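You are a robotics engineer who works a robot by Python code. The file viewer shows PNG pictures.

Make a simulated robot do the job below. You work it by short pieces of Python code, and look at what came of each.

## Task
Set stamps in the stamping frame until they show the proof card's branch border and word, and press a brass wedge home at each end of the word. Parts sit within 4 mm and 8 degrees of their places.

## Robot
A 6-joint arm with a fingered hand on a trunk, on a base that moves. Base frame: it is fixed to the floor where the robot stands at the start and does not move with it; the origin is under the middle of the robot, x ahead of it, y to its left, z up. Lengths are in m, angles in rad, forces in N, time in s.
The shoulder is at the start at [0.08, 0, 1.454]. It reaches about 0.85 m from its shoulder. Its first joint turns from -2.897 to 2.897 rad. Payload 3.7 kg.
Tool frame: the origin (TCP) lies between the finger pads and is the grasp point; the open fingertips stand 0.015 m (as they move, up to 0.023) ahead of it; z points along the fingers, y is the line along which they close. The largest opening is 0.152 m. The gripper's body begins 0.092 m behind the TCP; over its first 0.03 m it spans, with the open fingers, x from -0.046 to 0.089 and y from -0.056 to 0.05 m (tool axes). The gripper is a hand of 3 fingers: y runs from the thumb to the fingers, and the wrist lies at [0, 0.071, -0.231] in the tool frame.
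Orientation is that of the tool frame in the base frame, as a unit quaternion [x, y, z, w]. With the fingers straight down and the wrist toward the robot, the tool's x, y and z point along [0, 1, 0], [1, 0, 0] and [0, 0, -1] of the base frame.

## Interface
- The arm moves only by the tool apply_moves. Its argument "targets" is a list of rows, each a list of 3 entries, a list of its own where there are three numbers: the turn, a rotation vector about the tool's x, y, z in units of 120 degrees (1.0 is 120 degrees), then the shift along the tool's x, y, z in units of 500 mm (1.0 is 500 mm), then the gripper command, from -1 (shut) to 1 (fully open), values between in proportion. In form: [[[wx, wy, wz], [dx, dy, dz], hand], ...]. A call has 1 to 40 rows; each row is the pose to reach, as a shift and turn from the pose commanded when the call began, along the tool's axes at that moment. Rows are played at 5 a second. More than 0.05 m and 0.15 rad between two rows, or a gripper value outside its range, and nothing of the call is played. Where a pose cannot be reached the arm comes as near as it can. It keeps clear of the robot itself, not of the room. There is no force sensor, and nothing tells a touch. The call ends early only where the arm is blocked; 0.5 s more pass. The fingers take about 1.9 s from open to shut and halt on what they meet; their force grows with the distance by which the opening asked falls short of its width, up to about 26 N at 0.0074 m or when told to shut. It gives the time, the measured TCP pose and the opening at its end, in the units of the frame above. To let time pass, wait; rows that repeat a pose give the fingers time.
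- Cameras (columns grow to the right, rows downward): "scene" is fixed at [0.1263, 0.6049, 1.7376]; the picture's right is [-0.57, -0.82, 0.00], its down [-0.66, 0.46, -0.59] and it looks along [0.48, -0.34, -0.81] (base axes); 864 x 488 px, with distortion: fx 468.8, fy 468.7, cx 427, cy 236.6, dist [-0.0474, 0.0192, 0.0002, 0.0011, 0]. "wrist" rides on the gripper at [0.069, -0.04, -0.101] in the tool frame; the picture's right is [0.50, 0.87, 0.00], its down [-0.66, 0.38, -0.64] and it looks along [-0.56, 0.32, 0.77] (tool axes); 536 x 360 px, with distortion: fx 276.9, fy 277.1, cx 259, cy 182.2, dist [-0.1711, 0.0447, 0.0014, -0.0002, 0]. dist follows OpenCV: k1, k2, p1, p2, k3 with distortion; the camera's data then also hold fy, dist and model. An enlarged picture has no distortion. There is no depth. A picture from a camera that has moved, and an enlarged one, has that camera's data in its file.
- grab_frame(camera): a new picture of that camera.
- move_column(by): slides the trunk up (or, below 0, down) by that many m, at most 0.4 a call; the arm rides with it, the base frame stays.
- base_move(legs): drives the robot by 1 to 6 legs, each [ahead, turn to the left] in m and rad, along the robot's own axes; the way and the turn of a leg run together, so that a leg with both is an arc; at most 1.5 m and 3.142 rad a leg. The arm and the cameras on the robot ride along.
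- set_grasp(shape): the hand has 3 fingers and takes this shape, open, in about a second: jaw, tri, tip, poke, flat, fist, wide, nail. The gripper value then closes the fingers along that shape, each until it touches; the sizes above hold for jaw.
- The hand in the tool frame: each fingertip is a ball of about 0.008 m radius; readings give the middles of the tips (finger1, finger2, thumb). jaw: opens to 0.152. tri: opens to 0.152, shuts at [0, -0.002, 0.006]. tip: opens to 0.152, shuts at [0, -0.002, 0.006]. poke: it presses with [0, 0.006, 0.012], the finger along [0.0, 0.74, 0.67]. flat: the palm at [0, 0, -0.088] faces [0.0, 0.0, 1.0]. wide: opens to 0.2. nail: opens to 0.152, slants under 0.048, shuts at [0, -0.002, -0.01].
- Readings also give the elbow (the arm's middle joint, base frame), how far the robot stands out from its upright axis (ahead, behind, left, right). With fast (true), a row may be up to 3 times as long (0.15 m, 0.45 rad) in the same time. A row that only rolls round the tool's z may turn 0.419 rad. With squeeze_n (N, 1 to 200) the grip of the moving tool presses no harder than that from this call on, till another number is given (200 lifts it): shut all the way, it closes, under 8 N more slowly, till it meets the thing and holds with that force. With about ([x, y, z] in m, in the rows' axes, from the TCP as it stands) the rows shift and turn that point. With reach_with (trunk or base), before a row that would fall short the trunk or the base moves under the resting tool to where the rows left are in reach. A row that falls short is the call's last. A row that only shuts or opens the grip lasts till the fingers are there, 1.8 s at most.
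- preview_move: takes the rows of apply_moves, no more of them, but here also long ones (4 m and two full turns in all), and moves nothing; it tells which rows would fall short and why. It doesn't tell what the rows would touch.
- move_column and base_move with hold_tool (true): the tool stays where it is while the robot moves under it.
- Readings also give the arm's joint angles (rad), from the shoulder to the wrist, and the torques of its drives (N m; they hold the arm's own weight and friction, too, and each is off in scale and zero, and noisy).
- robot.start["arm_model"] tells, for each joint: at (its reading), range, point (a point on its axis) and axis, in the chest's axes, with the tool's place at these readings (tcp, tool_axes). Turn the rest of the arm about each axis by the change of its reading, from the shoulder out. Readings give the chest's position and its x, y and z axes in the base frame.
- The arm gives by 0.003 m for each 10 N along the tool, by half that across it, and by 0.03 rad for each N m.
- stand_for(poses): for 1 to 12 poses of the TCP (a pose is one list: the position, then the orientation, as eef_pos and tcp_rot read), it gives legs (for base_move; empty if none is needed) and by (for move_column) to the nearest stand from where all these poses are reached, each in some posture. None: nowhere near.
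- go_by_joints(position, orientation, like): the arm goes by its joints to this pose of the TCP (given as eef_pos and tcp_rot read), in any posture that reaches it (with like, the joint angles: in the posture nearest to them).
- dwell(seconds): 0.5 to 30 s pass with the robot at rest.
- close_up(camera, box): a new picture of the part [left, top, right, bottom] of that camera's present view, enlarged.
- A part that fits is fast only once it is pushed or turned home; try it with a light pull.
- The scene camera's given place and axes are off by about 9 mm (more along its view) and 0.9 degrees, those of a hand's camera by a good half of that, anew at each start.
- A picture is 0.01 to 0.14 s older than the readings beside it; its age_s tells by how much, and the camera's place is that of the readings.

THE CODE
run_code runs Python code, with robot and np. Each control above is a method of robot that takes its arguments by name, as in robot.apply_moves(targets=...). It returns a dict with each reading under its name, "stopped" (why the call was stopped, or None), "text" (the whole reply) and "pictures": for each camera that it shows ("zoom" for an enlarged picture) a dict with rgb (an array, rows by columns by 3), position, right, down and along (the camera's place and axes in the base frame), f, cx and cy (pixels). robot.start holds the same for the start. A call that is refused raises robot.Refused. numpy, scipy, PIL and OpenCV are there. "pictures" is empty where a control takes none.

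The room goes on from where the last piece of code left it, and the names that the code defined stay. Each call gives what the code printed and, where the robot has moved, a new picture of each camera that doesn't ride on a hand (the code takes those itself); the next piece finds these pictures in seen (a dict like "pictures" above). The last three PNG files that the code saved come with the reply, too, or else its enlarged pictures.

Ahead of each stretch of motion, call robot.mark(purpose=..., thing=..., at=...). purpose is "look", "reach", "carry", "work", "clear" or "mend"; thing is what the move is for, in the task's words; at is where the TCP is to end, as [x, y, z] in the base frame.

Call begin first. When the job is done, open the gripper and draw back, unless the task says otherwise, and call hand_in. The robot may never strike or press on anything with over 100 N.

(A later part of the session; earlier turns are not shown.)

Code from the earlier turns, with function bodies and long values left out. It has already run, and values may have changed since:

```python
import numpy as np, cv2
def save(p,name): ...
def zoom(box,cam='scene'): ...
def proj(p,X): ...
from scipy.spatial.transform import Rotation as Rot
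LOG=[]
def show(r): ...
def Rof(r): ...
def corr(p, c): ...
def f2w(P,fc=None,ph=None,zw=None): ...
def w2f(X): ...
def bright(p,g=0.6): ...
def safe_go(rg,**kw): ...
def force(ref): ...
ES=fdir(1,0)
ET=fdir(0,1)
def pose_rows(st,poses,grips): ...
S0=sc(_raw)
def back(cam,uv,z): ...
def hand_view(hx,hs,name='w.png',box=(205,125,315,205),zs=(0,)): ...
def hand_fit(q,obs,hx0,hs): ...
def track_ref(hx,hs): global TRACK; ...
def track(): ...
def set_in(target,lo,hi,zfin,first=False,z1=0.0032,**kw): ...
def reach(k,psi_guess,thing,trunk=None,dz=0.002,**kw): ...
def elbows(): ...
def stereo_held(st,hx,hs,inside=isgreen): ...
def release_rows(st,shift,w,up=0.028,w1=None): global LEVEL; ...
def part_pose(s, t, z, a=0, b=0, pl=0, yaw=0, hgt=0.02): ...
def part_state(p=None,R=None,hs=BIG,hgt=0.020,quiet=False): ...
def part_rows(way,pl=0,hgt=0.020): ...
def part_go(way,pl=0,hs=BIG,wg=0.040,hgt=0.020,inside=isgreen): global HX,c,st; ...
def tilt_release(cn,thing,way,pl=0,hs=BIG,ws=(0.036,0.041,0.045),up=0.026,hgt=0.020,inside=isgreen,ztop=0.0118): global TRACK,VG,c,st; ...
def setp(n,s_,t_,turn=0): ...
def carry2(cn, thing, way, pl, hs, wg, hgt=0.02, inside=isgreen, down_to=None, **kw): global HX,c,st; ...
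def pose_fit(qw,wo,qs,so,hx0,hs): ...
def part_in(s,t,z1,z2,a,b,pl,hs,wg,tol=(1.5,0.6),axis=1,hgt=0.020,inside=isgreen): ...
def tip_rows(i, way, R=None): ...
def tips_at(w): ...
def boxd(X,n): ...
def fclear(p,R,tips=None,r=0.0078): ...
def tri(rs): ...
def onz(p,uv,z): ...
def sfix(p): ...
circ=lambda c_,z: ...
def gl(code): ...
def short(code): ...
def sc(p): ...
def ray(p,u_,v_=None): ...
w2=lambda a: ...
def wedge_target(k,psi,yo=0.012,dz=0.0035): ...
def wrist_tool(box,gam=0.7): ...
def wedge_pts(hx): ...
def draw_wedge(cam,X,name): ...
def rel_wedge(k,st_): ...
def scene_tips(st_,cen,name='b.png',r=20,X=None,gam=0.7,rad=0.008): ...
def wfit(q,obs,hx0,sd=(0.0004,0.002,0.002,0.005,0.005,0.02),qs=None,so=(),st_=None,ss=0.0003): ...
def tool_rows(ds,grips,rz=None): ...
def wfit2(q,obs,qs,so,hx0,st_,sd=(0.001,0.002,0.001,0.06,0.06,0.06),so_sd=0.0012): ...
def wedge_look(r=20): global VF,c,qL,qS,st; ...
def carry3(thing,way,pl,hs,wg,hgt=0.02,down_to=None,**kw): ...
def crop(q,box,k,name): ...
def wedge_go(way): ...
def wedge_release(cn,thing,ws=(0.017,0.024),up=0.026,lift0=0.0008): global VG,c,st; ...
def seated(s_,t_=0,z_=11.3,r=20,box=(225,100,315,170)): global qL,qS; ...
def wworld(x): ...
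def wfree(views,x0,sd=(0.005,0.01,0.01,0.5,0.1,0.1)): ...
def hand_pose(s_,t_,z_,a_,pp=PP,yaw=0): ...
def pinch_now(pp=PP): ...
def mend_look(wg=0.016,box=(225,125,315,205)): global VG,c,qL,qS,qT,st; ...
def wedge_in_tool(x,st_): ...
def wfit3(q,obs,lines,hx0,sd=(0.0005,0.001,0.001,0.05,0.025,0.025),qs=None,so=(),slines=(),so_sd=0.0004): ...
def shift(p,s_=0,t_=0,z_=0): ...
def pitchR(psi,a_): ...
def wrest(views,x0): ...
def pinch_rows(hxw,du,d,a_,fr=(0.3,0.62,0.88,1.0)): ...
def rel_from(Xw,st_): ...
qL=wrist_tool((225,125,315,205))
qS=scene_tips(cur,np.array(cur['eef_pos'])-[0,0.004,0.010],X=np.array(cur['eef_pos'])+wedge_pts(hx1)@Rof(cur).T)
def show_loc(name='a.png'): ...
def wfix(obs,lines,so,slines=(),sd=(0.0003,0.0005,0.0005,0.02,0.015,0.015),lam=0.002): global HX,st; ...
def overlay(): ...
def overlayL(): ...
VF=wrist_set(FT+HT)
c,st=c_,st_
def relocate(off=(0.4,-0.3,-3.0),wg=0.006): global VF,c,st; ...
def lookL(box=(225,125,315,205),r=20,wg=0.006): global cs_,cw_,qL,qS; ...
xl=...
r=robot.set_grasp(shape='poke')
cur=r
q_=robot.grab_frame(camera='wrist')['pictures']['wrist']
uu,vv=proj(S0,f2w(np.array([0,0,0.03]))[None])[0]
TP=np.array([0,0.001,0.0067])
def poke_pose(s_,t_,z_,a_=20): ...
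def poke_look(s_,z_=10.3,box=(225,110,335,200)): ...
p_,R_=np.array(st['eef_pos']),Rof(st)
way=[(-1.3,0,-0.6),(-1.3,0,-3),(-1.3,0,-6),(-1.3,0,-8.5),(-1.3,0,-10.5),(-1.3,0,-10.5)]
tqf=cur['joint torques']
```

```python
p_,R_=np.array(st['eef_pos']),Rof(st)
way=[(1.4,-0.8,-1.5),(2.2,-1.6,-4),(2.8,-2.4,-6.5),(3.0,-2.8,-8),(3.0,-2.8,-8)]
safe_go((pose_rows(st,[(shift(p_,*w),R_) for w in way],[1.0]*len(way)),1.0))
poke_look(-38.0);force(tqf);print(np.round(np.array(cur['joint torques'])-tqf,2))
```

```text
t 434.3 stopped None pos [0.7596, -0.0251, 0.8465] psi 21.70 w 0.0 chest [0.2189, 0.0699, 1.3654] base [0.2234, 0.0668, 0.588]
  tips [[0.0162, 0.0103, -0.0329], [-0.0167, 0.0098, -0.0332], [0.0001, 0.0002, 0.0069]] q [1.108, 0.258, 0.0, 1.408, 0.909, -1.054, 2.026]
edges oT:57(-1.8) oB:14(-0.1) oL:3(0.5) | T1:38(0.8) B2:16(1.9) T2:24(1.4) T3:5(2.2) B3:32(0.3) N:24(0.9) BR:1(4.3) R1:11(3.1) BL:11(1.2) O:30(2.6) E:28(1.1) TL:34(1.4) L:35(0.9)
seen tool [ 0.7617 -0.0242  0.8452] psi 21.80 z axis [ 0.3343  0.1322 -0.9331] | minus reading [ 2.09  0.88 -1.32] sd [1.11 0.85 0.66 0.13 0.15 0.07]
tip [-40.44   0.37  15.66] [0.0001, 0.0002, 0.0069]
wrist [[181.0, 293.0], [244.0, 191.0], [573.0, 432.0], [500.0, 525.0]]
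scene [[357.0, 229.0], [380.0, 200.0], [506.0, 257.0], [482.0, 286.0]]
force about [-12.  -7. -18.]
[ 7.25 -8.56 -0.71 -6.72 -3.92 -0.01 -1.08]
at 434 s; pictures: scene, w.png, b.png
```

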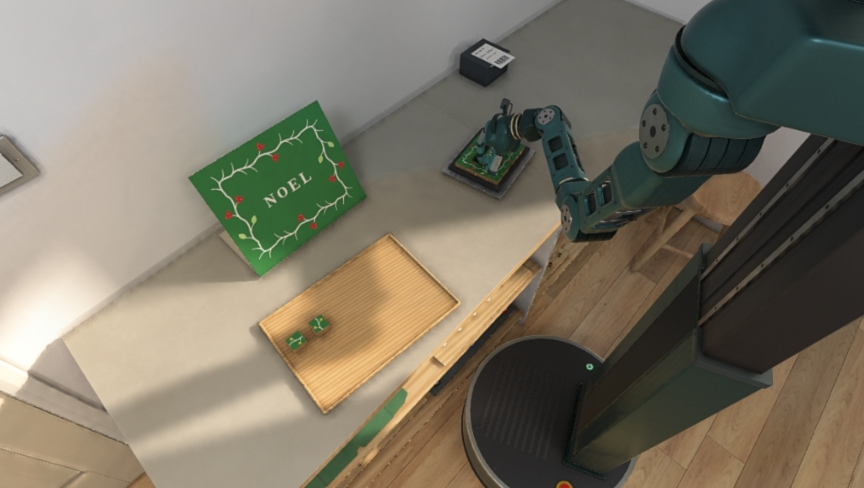

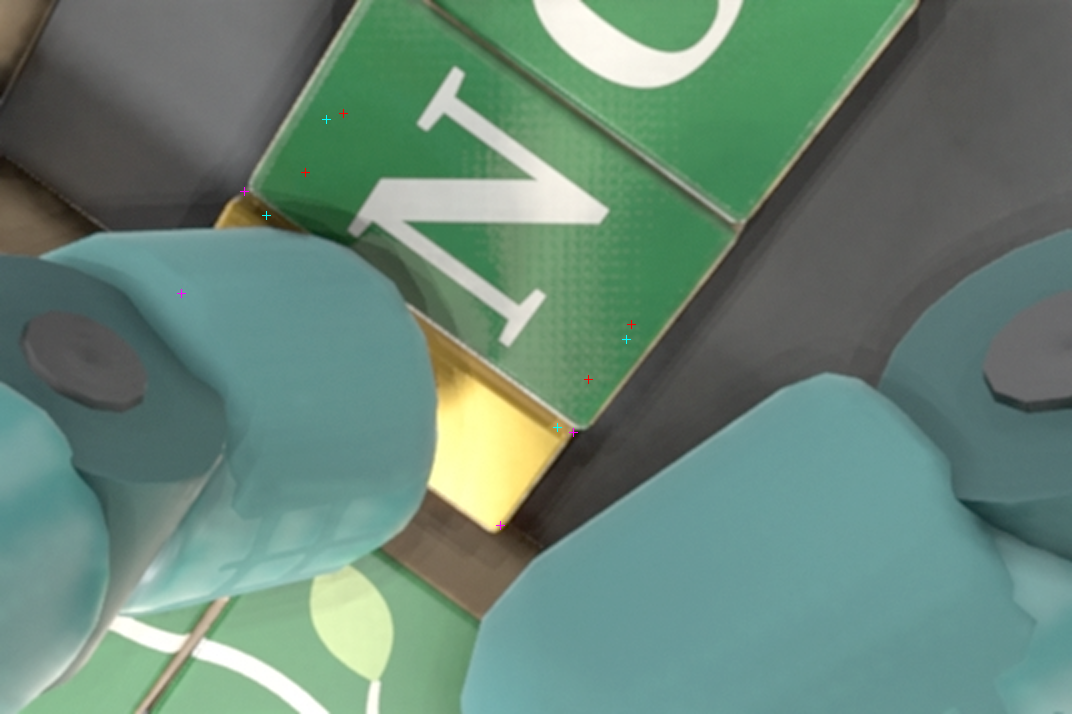

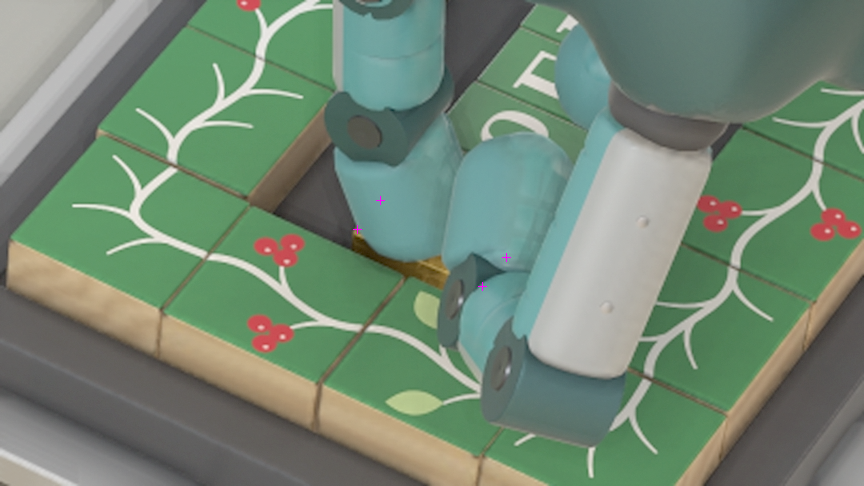

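```python
pc,Rc0=hand_pose(-36.56,-2.62,0.63,19.8,pp=TP);stc=dict(st,eef_pos=list(pc),tcp_rot=list(Rot.from_matrix(Rc0).as_quat()))
way=[(-39.0,-0.3,8),(-39.5,0.2,16),(-39.5,0.2,23),(-30,0,29),(0,0,31),(28,0,29),(39.2,0,25),(39.8,0,21.5),(39.8,0,19.5)]
robot.mark(purpose='reach',thing='right brass wedge',at=list(map(float,poke_pose(39.8,0,18)[0])))
safe_go((pose_rows(stc,[poke_pose(*w) for w in way],[1.0]*len(way)),1.0))
poke_look(39.3,10.5)
```

```text
t 436.5 stopped None pos [0.7889, -0.0987, 0.8515] psi 21.46 w 0.0 chest [0.2239, 0.0657, 1.3662] base [0.2234, 0.0668, 0.588]
  tips [[0.0162, 0.0103, -0.0329], [-0.0167, 0.0098, -0.0332], [-0.0002, -0.0001, 0.0065]] q [1.211, 0.471, 0.0, 1.107, 0.965, -1.087, 1.887]
edges oT:62(0.2) oRf:59(-1.4) oB:17(0.6) | B1:8(2.2) B2:7(0.6) L1:12(0.7) T2:13(2.6) T3:44(0.7) L2:7(0.5) N:2(2.9) R1:18(0.9) R2:27(0.6) TR:35(1.8)
seen tool [ 0.7903 -0.0974  0.8487] psi 21.40 z axis [ 0.3168  0.1229 -0.9405] | minus reading [ 1.4   1.32 -2.82] sd [0.95 1.09 1.14 0.19 0.17 0.09]
tip [38.13 -0.13 19.13] [-0.0002, -0.0001, 0.0065]
wrist [[181.0, 286.0], [241.0, 186.0], [567.0, 416.0], [496.0, 508.0]]
scene [[359.0, 230.0], [381.0, 203.0], [504.0, 256.0], [482.0, 284.0]]
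at 437 s; pictures: scene, w.png, b.png
```

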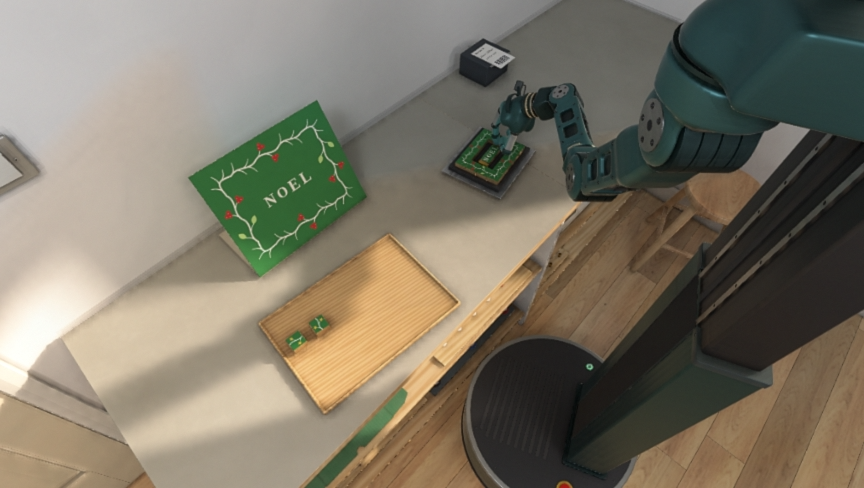

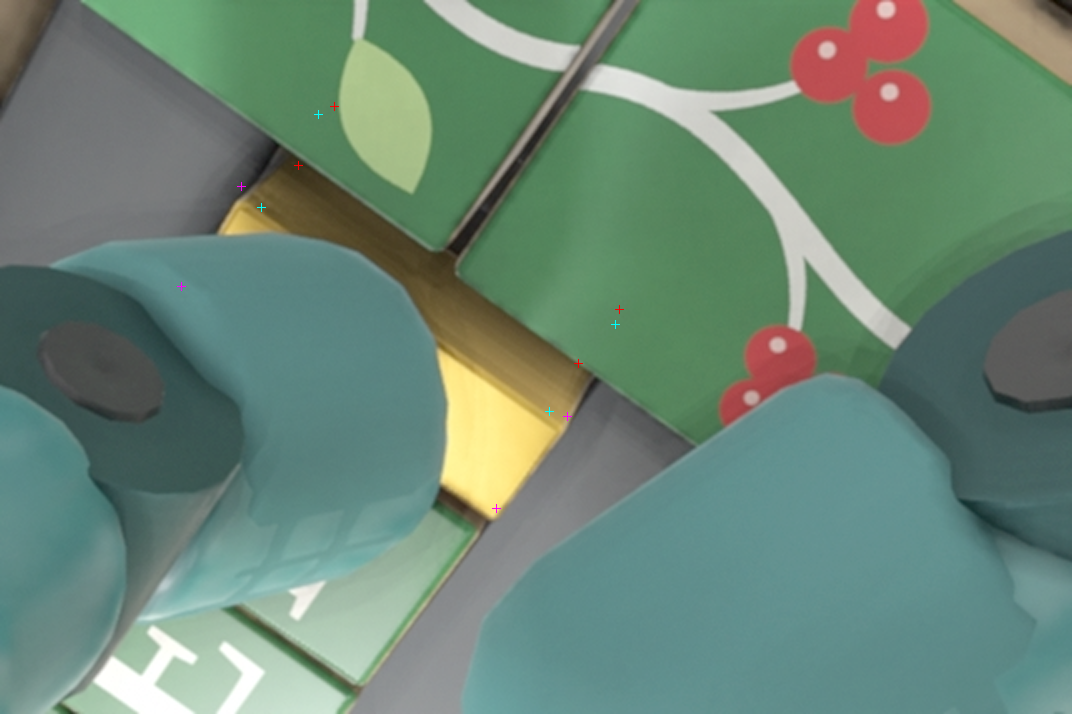

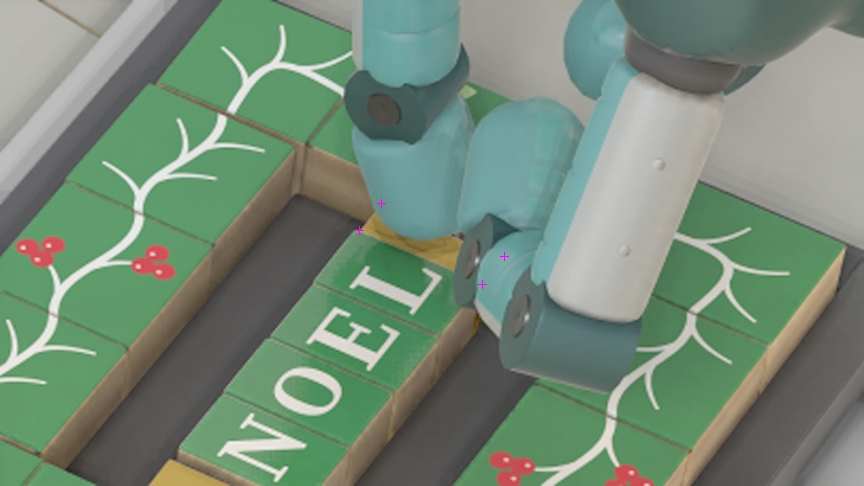

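```python
p_,R_=np.array(st['eef_pos']),Rof(st);stH=dict(st)
robot.mark(purpose='work',thing='right brass wedge',at=list(map(float,shift(p_,1.5,0,-3))))
way=[(1.6,0,-0.8),(1.8,-0.3,-4),(2.0,-0.6,-8),(2.2,-0.9,-12),(2.4,-1.1,-16),(2.5,-1.2,-19),(2.5,-1.2,-19)]
tqf=cur['joint torques']
safe_go((pose_rows(st,[(shift(p_,*w),R_) for w in way],[1.0]*len(way)),1.0))
poke_look(38.6,10.3);force(tqf);print(np.round(np.array(cur['joint torques'])-tqf,2))
```

```text
t 438.0 stopped None pos [0.7907, -0.1006, 0.8466] psi 21.62 w 0.0 chest [0.2215, 0.0695, 1.3655] base [0.2234, 0.0668, 0.588]
  tips [[0.0162, 0.0103, -0.0329], [-0.0167, 0.0098, -0.0332], [-0.0002, 0.0012, 0.0056]] q [1.216, 0.489, 0.0, 1.04, 1.004, -1.059, 1.829]
edges oT:63(0.3) oRf:55(-2.3) oB:15(0.7) | B1:6(2.3) B2:8(0.6) L1:13(0.9) T2:11(2.9) T3:40(1.0) L2:11(0.6) N:4(2.9) R1:15(1.1) R2:21(0.9) TR:41(2.2)
seen tool [ 0.7916 -0.0994  0.8438] psi 21.46 z axis [ 0.334   0.1244 -0.9343] | minus reading [ 0.94  1.23 -2.81] sd [0.93 1.05 1.14 0.18 0.17 0.09]
tip [40.5   0.51 14.26] [-0.0002, 0.0012, 0.0056]
wrist [[144.0, 353.0], [204.0, 253.0], [532.0, 489.0], [462.0, 580.0]]
scene [[359.0, 230.0], [382.0, 202.0], [505.0, 256.0], [483.0, 284.0]]
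force about [ -5.  -3. -16.]
[ 3.09 -7.99  0.02 -5.7  -2.8  -0.16 -0.33]
at 438 s; pictures: scene, w.png, b.png
```

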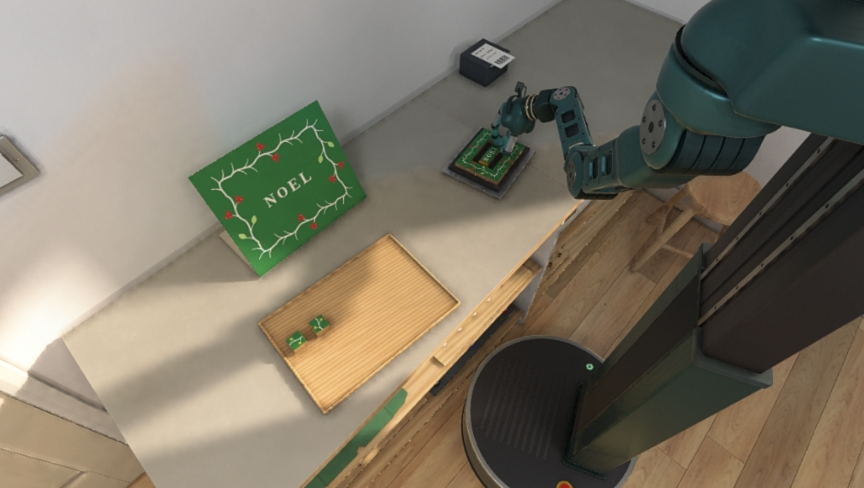

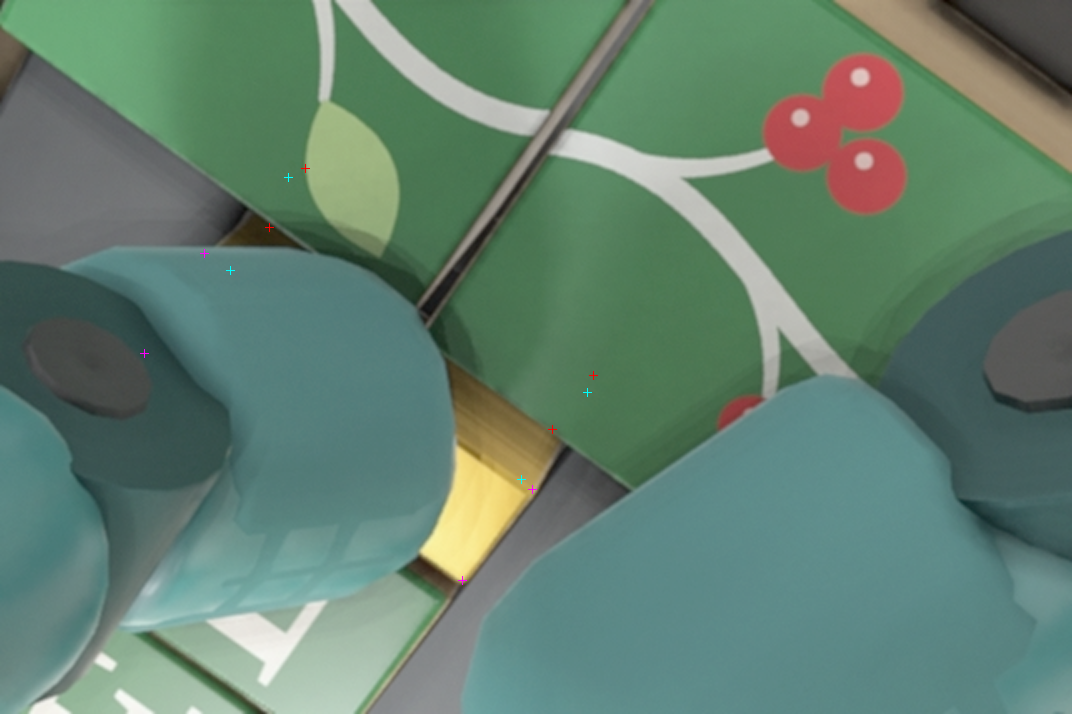

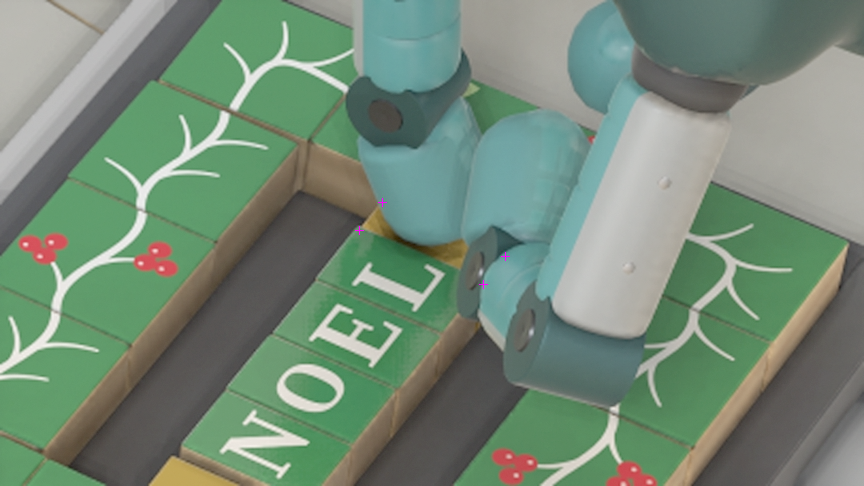

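```python
pH,RH=np.array(stH['eef_pos']),Rof(stH)
stc=dict(stH,eef_pos=list(shift(pH,2.5,-1.2,-19)))
way=[(40.0,-0.6,9,20),(39.6,0,19,20),(39.6,0,32,20),(38,-6,62,18),(33,-20,98,14),(26,-40,130,10),(20,-58,152,7),(18,-64,160,6)]
poses=[poke_pose(*w) for w in way]
robot.mark(purpose='clear',thing='stamping frame',at=list(map(float,poses[-1][0])))
safe_go((pose_rows(stc,poses,[1.0]*len(way)),1.0))
r=robot.set_grasp(shape='jaw');cur=r;LOG.append({k:v for k,v in r.items() if k!='pictures'});show(r)
uu,vv=proj(S0,f2w(np.array([0,0,0.005]))[None])[0];qF=sc(bright(zoom([uu-62,vv-38,uu+62,vv+38]),0.62));save(qF['rgb'],'b.png')
q_=robot.grab_frame(camera='wrist')['pictures']['wrist'];save(cv2.resize(bright(q_,0.7)['rgb'],None,fx=2,fy=2),'w.png')
```

```text
t 440.0 stopped None pos [0.7229, -0.1028, 0.991] psi 21.39 w 0.0 chest [0.2242, 0.0671, 1.3656] base [0.2234, 0.0668, 0.588]
  tips [[0.0162, 0.0103, -0.0329], [-0.0167, 0.0098, -0.0332], [0.0009, 0.0001, 0.007]] q [1.213, 0.499, 0.0, 1.726, 0.658, -1.679, 2.402]
t 440.9 stopped None pos [0.723, -0.1027, 0.9908] psi 21.48 w 0.1495 chest [0.224, 0.0672, 1.3656] base [0.2234, 0.0668, 0.588]
  tips [[0.0703, 0.0409, 0.0076], [-0.0712, 0.041, 0.0071], [0.0, -0.0832, 0.0068]] q [1.211, 0.501, 0.0, 1.723, 0.658, -1.681, 2.402]
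at 441 s; pictures: scene, b.png, w.png
```

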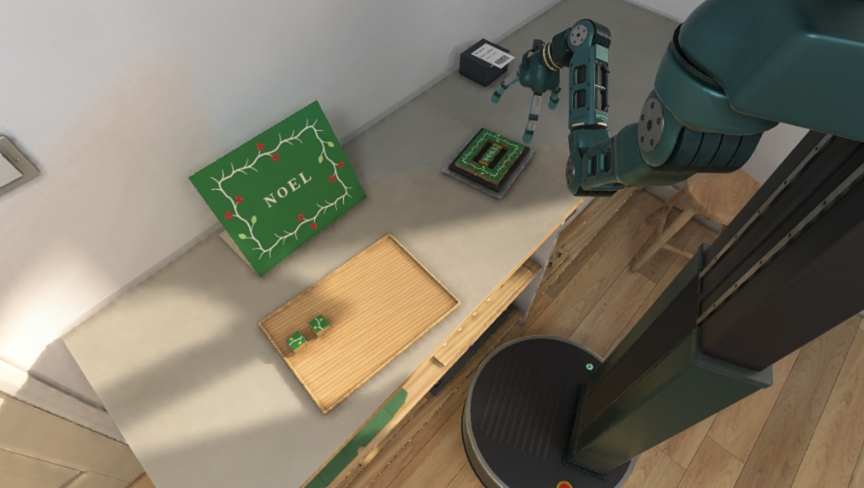

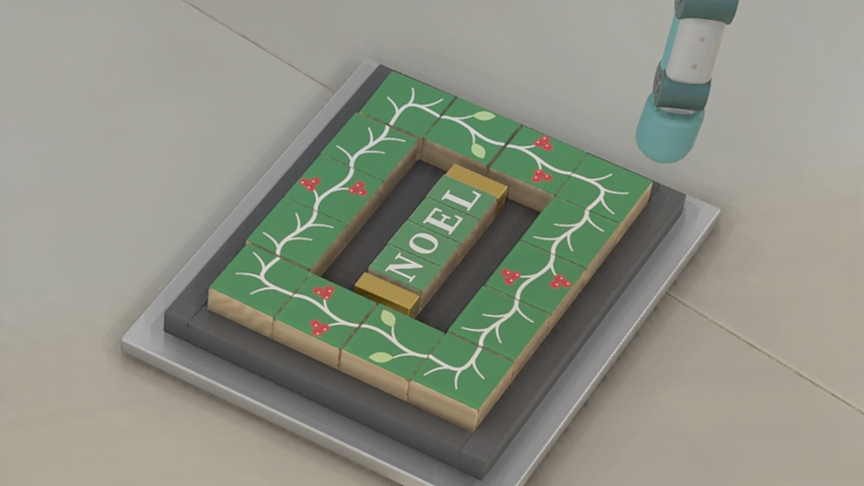

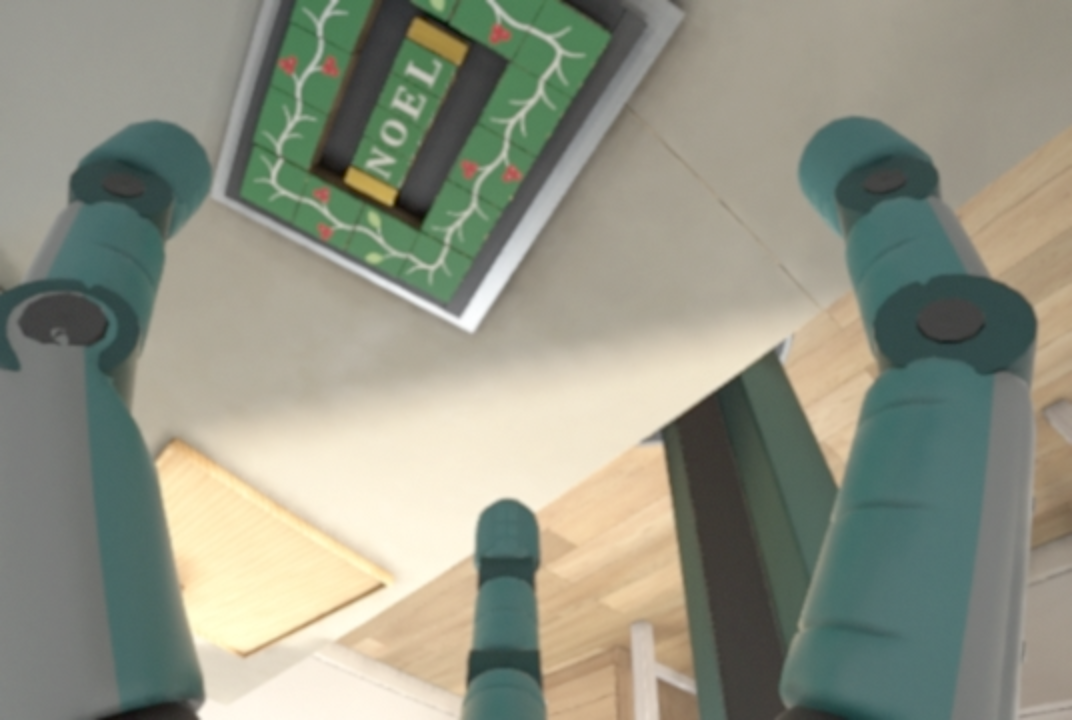

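```python
k_=5;ss_,tt_=np.meshgrid(np.arange(-90,90,1/k_),np.arange(72,-72,-1/k_))
Xg=np.array(f2w(np.array([0,0,0.0118])))+ss_.reshape(-1,1)*1e-3*np.array(ES)+tt_.reshape(-1,1)*1e-3*np.array(ET)
q2=sc(bright(zoom([uu-46,vv-36,uu+46,vv+36]),0.62))
uv_=proj(q2,Xg).reshape(ss_.shape+(2,)).astype(np.float32);top=cv2.remap(np.ascontiguousarray(q2['rgb']),uv_[...,0],uv_[...,1],cv2.INTER_CUBIC)
px=lambda s_,t_:(int(round((s_+90)*k_)),int(round((72-t_)*k_)))
for s_ in (-79.2,-47.5,-15.8,15.8,47.5,79.2):
    for t_ in (-63.3,-31.7,0,31.7,63.3): cv2.drawMarker(top,px(s_,t_),(255,0,255),cv2.MARKER_CROSS,9)
for s_ in (-42.6,-34,-17,0,17,34,42.6):
    for t_ in (-12.75,12.75): cv2.drawMarker(top,px(s_,t_),(0,255,255),cv2.MARKER_CROSS,7)
save(top,'top.png')
qc=bright(zoom([180,90,380,285]),0.75);h_,w_=qc['rgb'].shape[:2];save(qc['rgb'],'card.png');print(h_,w_)
q3=sc(bright(zoom([uu-24,vv-17,uu+24,vv+17]),0.62));save(q3['rgb'],'b.png')
```

```text
486 864
at 441 s; pictures: top.png, card.png, b.png
```

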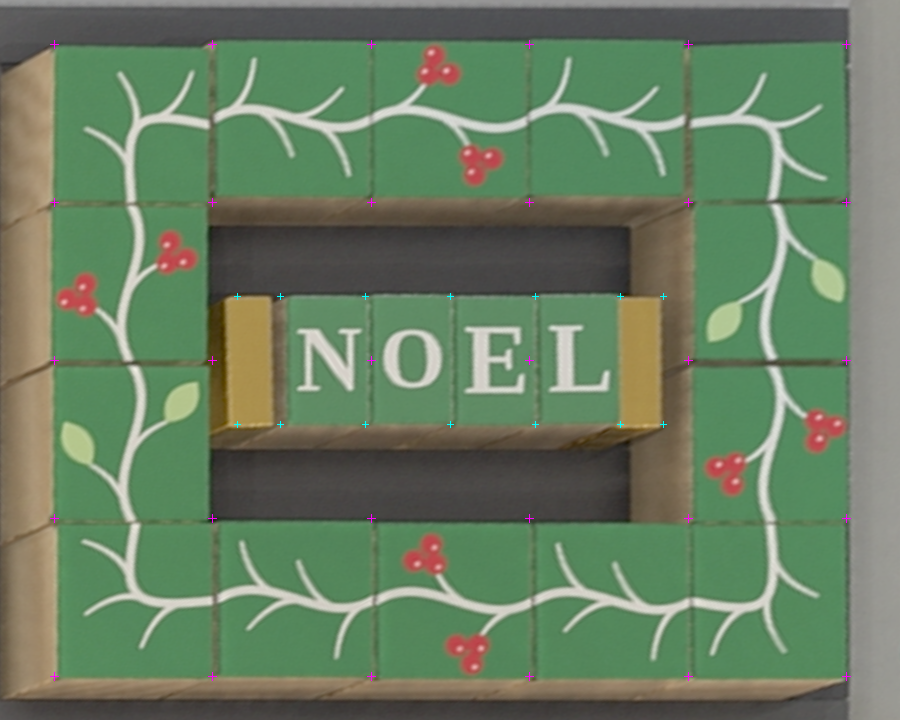

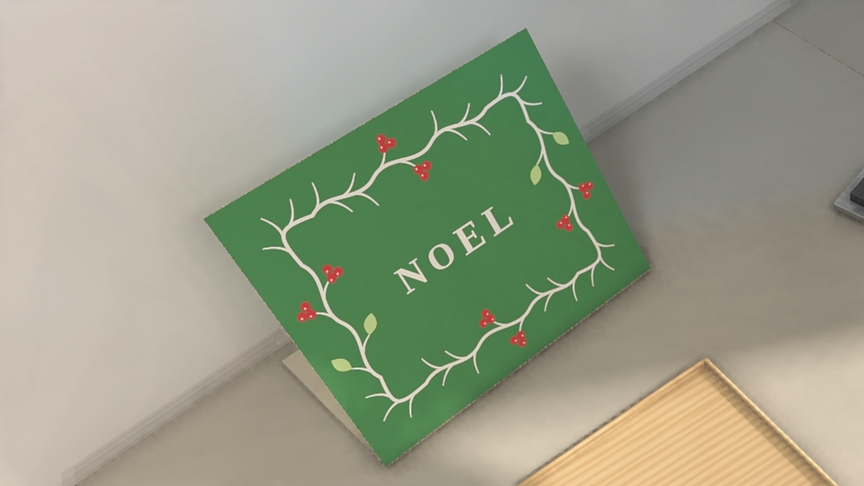

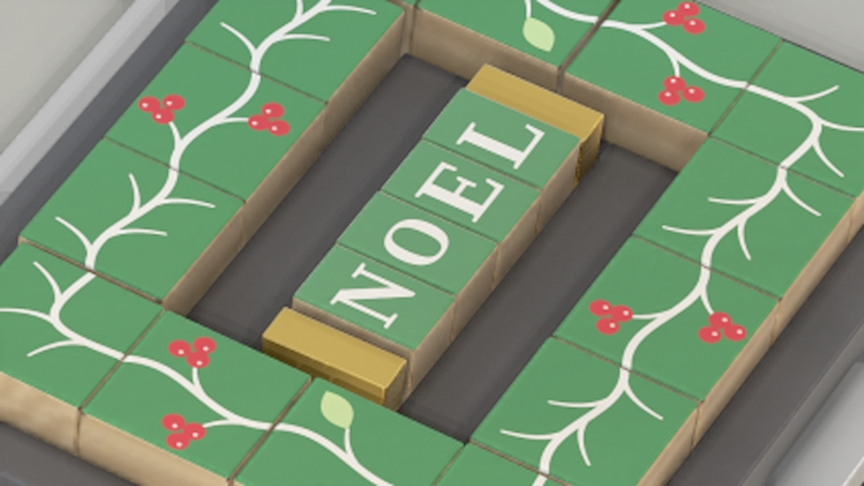

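```python
relocate(off=(1.0,0.8,-2.3),wg=0.15)
def wview(s_,nm):
    X=f2w(np.array([s_*1e-3,0,0.007]))[None];a,b=proj(S0,X)[0];qs=sc(bright(zoom([a-12,b-8,a+12,b+8]),0.62))
    pw=corr(VF[0],c);a,b=proj(pw,X)[0];qw=corr(bright(zoom([max(0,a-27),max(0,b-18),max(0,a-27)+54,max(0,b-18)+36],'wrist'),0.7),c)
    A=np.ascontiguousarray(qs['rgb']);B=np.ascontiguousarray(qw['rgb']);out=np.zeros((486,864+536,3),np.uint8);out[:A.shape[0],:A.shape[1]]=A;out[:B.shape[0],864:864+B.shape[1]]=B;save(out,nm)
    Xw=np.array([f2w(a) for a in wworld(np.array([s_*1e-3,0,0.0103,0,0,0]))]);print(np.round(proj(qs,Xw[:8])).tolist(),np.round(proj(qw,Xw[:8])+[864,0]).tolist());return qs,qw
qsl,qwl=wview(-38.8,'l.png');qsr,qwr=wview(38.6,'r.png')
```

```text
edges oT:61(-1.2) oB:91(-0.3) oL:77(0.4) sTf:2(1.1) sR:6(0.5) sB:1(0.6) | T1:37(0.6) B1:40(0.6) B2:33(1.8) L1:28(0.3) T2:33(0.7) T3:23(0.9) L2:47(0.4) B3:34(1.1) N:35(2.2) BR:29(1.1) R1:16(1.7) BL:18(0.5) O:16(1.1) E:16(1.2) R2:7(0.2) TR:1(1.4) TL:55(0.4) L:24(1.5)
seen tool [ 0.7241 -0.103   0.9896] psi 21.61 z axis [ 0.1008  0.0414 -0.994 ] | minus reading [ 1.06 -0.32 -1.22] sd [1.35 1.19 0.98 0.37 0.38 0.22]
[[359.0, 217.0], [383.0, 188.0], [508.0, 245.0], [485.0, 274.0], [351.0, 279.0], [375.0, 250.0], [499.0, 307.0], [475.0, 336.0]] [[1009.0, 166.0], [1034.0, 98.0], [1249.0, 221.0], [1221.0, 286.0], [1057.0, 122.0], [1082.0, 56.0], [1287.0, 175.0], [1259.0, 237.0]]
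[[361.0, 216.0], [384.0, 188.0], [507.0, 242.0], [485.0, 270.0], [351.0, 279.0], [374.0, 252.0], [495.0, 305.0], [473.0, 333.0]] [[1003.0, 157.0], [1035.0, 71.0], [1258.0, 219.0], [1222.0, 300.0], [1041.0, 144.0], [1073.0, 62.0], [1282.0, 203.0], [1248.0, 281.0]]
at 441 s; pictures: l.png, r.png
```

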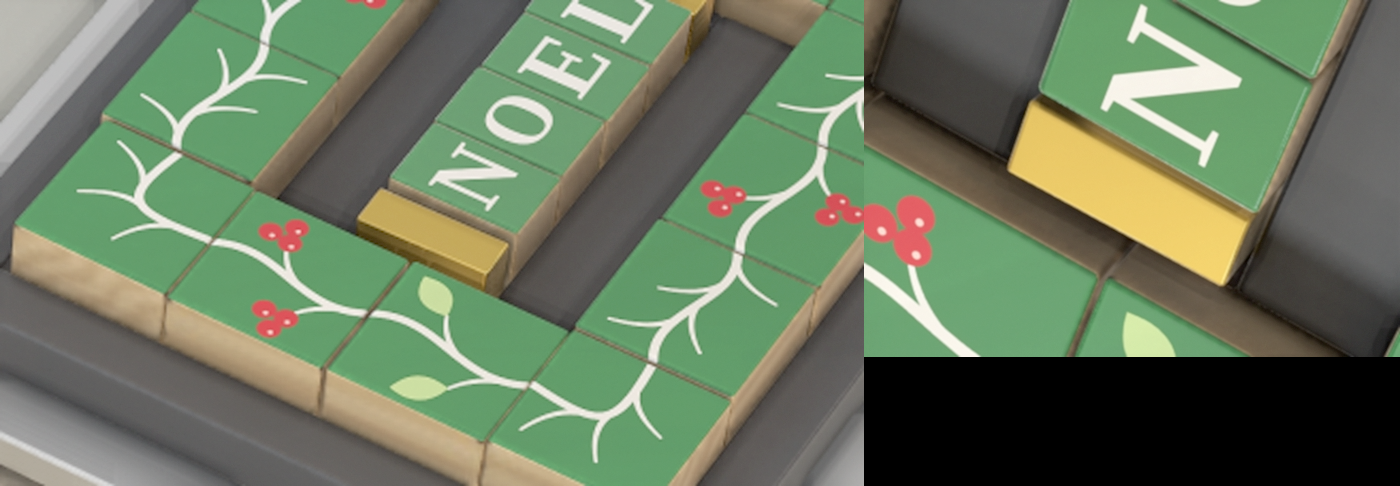

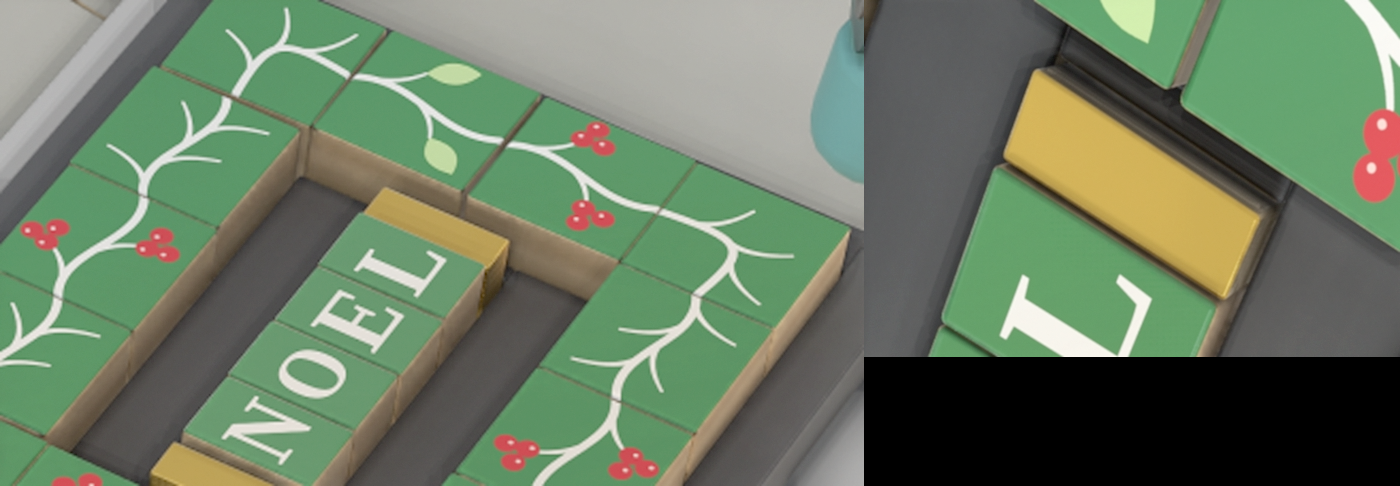

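```python
ca=crop(qsl,(340,170,540,320),5,'l.png');cb=crop(qsr,(350,170,550,320),5,'r.png')
_=wfree([(qsl,[(0,(358,217)),(1,(383,187)),(2,(509,245)),(3,(487,275))]),(qwl,[(0,(1007-864,169)),(1,(1032-864,99)),(3,(1224-864,287))])],[-0.0388,0,0.0103,0,0,0],sd=(0.003,0.003,0.003,0.2,0.2,0.1))
_=wfree([(qsr,[(1,(385,186)),(2,(509,242))]),(qwr,[(0,(1002-864,158)),(1,(1034-864,70)),(2,(1260-864,217)),(3,(1224-864,301))])],[0.0386,0,0.0103,0,0,0],sd=(0.003,0.003,0.003,0.2,0.2,0.1))
```

```text
top centre [-38.88  -0.12  10.41] pitch/roll/yaw [1.  0.1 0.7] max res 1.0
[[-43.3, 12.6, 10.6], [-34.7, 12.7, 10.6], [-34.4, -12.8, 10.2], [-43.0, -12.9, 10.2], [-43.3, 12.9, -5.2], [-34.7, 13.0, -5.2], [-34.4, -12.5, -5.6], [-43.0, -12.6, -5.6], [-41.8, 13.0, -11.2], [-36.3, 13.0, -11.2], [-35.9, -12.4, -11.6], [-41.4, -12.5, -11.6]]
top centre [38.79 -0.2  10.94] pitch/roll/yaw [ 1.7 -4.9  0.4] max res 0.8
[[34.4, 12.5, 11.7], [43.0, 12.6, 11.0], [43.2, -12.9, 10.2], [34.6, -13.0, 10.9], [33.1, 13.0, -4.1], [41.6, 13.0, -4.8], [41.8, -12.4, -5.5], [33.2, -12.5, -4.8], [34.1, 13.1, -10.2], [39.6, 13.2, -10.6], [39.8, -12.3, -11.4], [34.3, -12.3, -10.9]]
at 441 s; pictures: l.png, r.png
```

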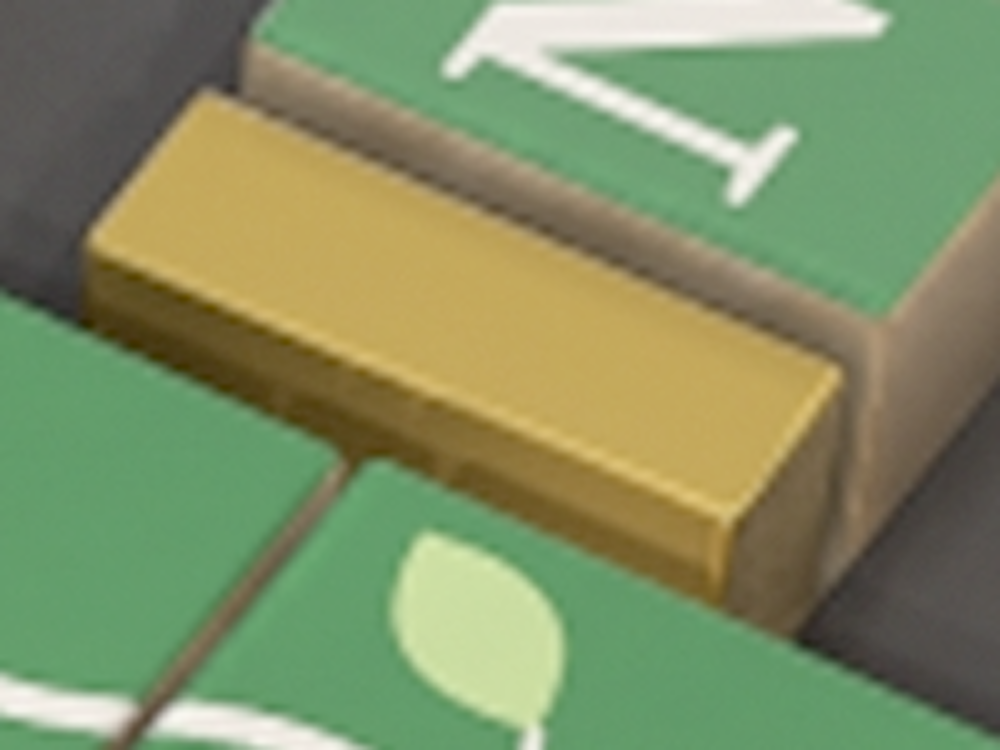

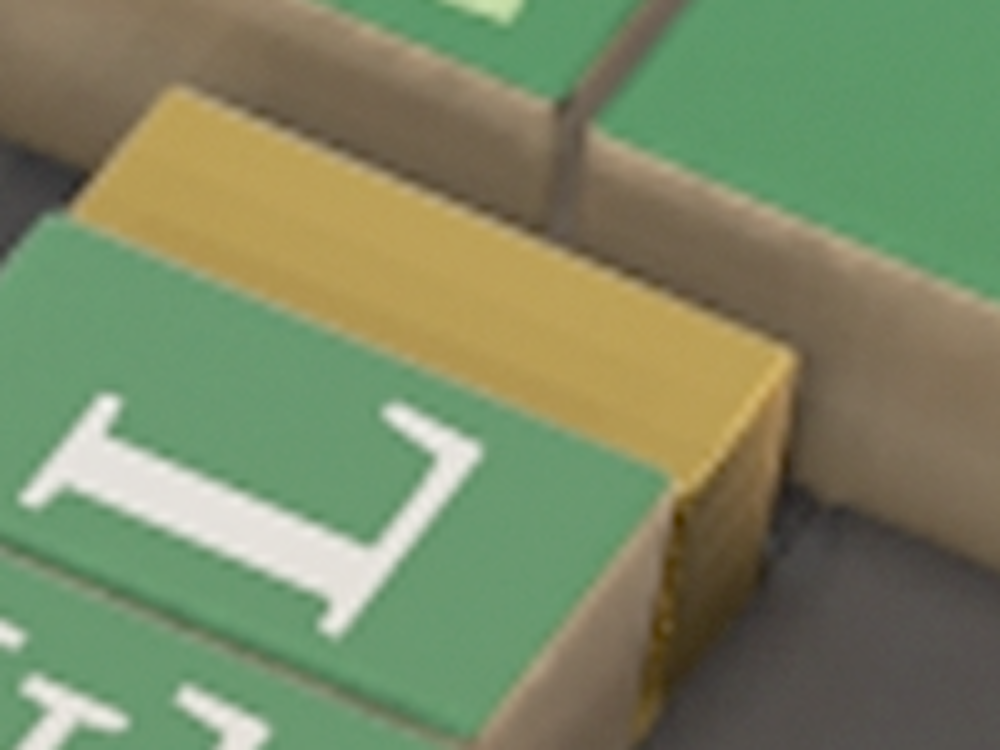

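Request:
hand_in()

```text
Handed in.
```

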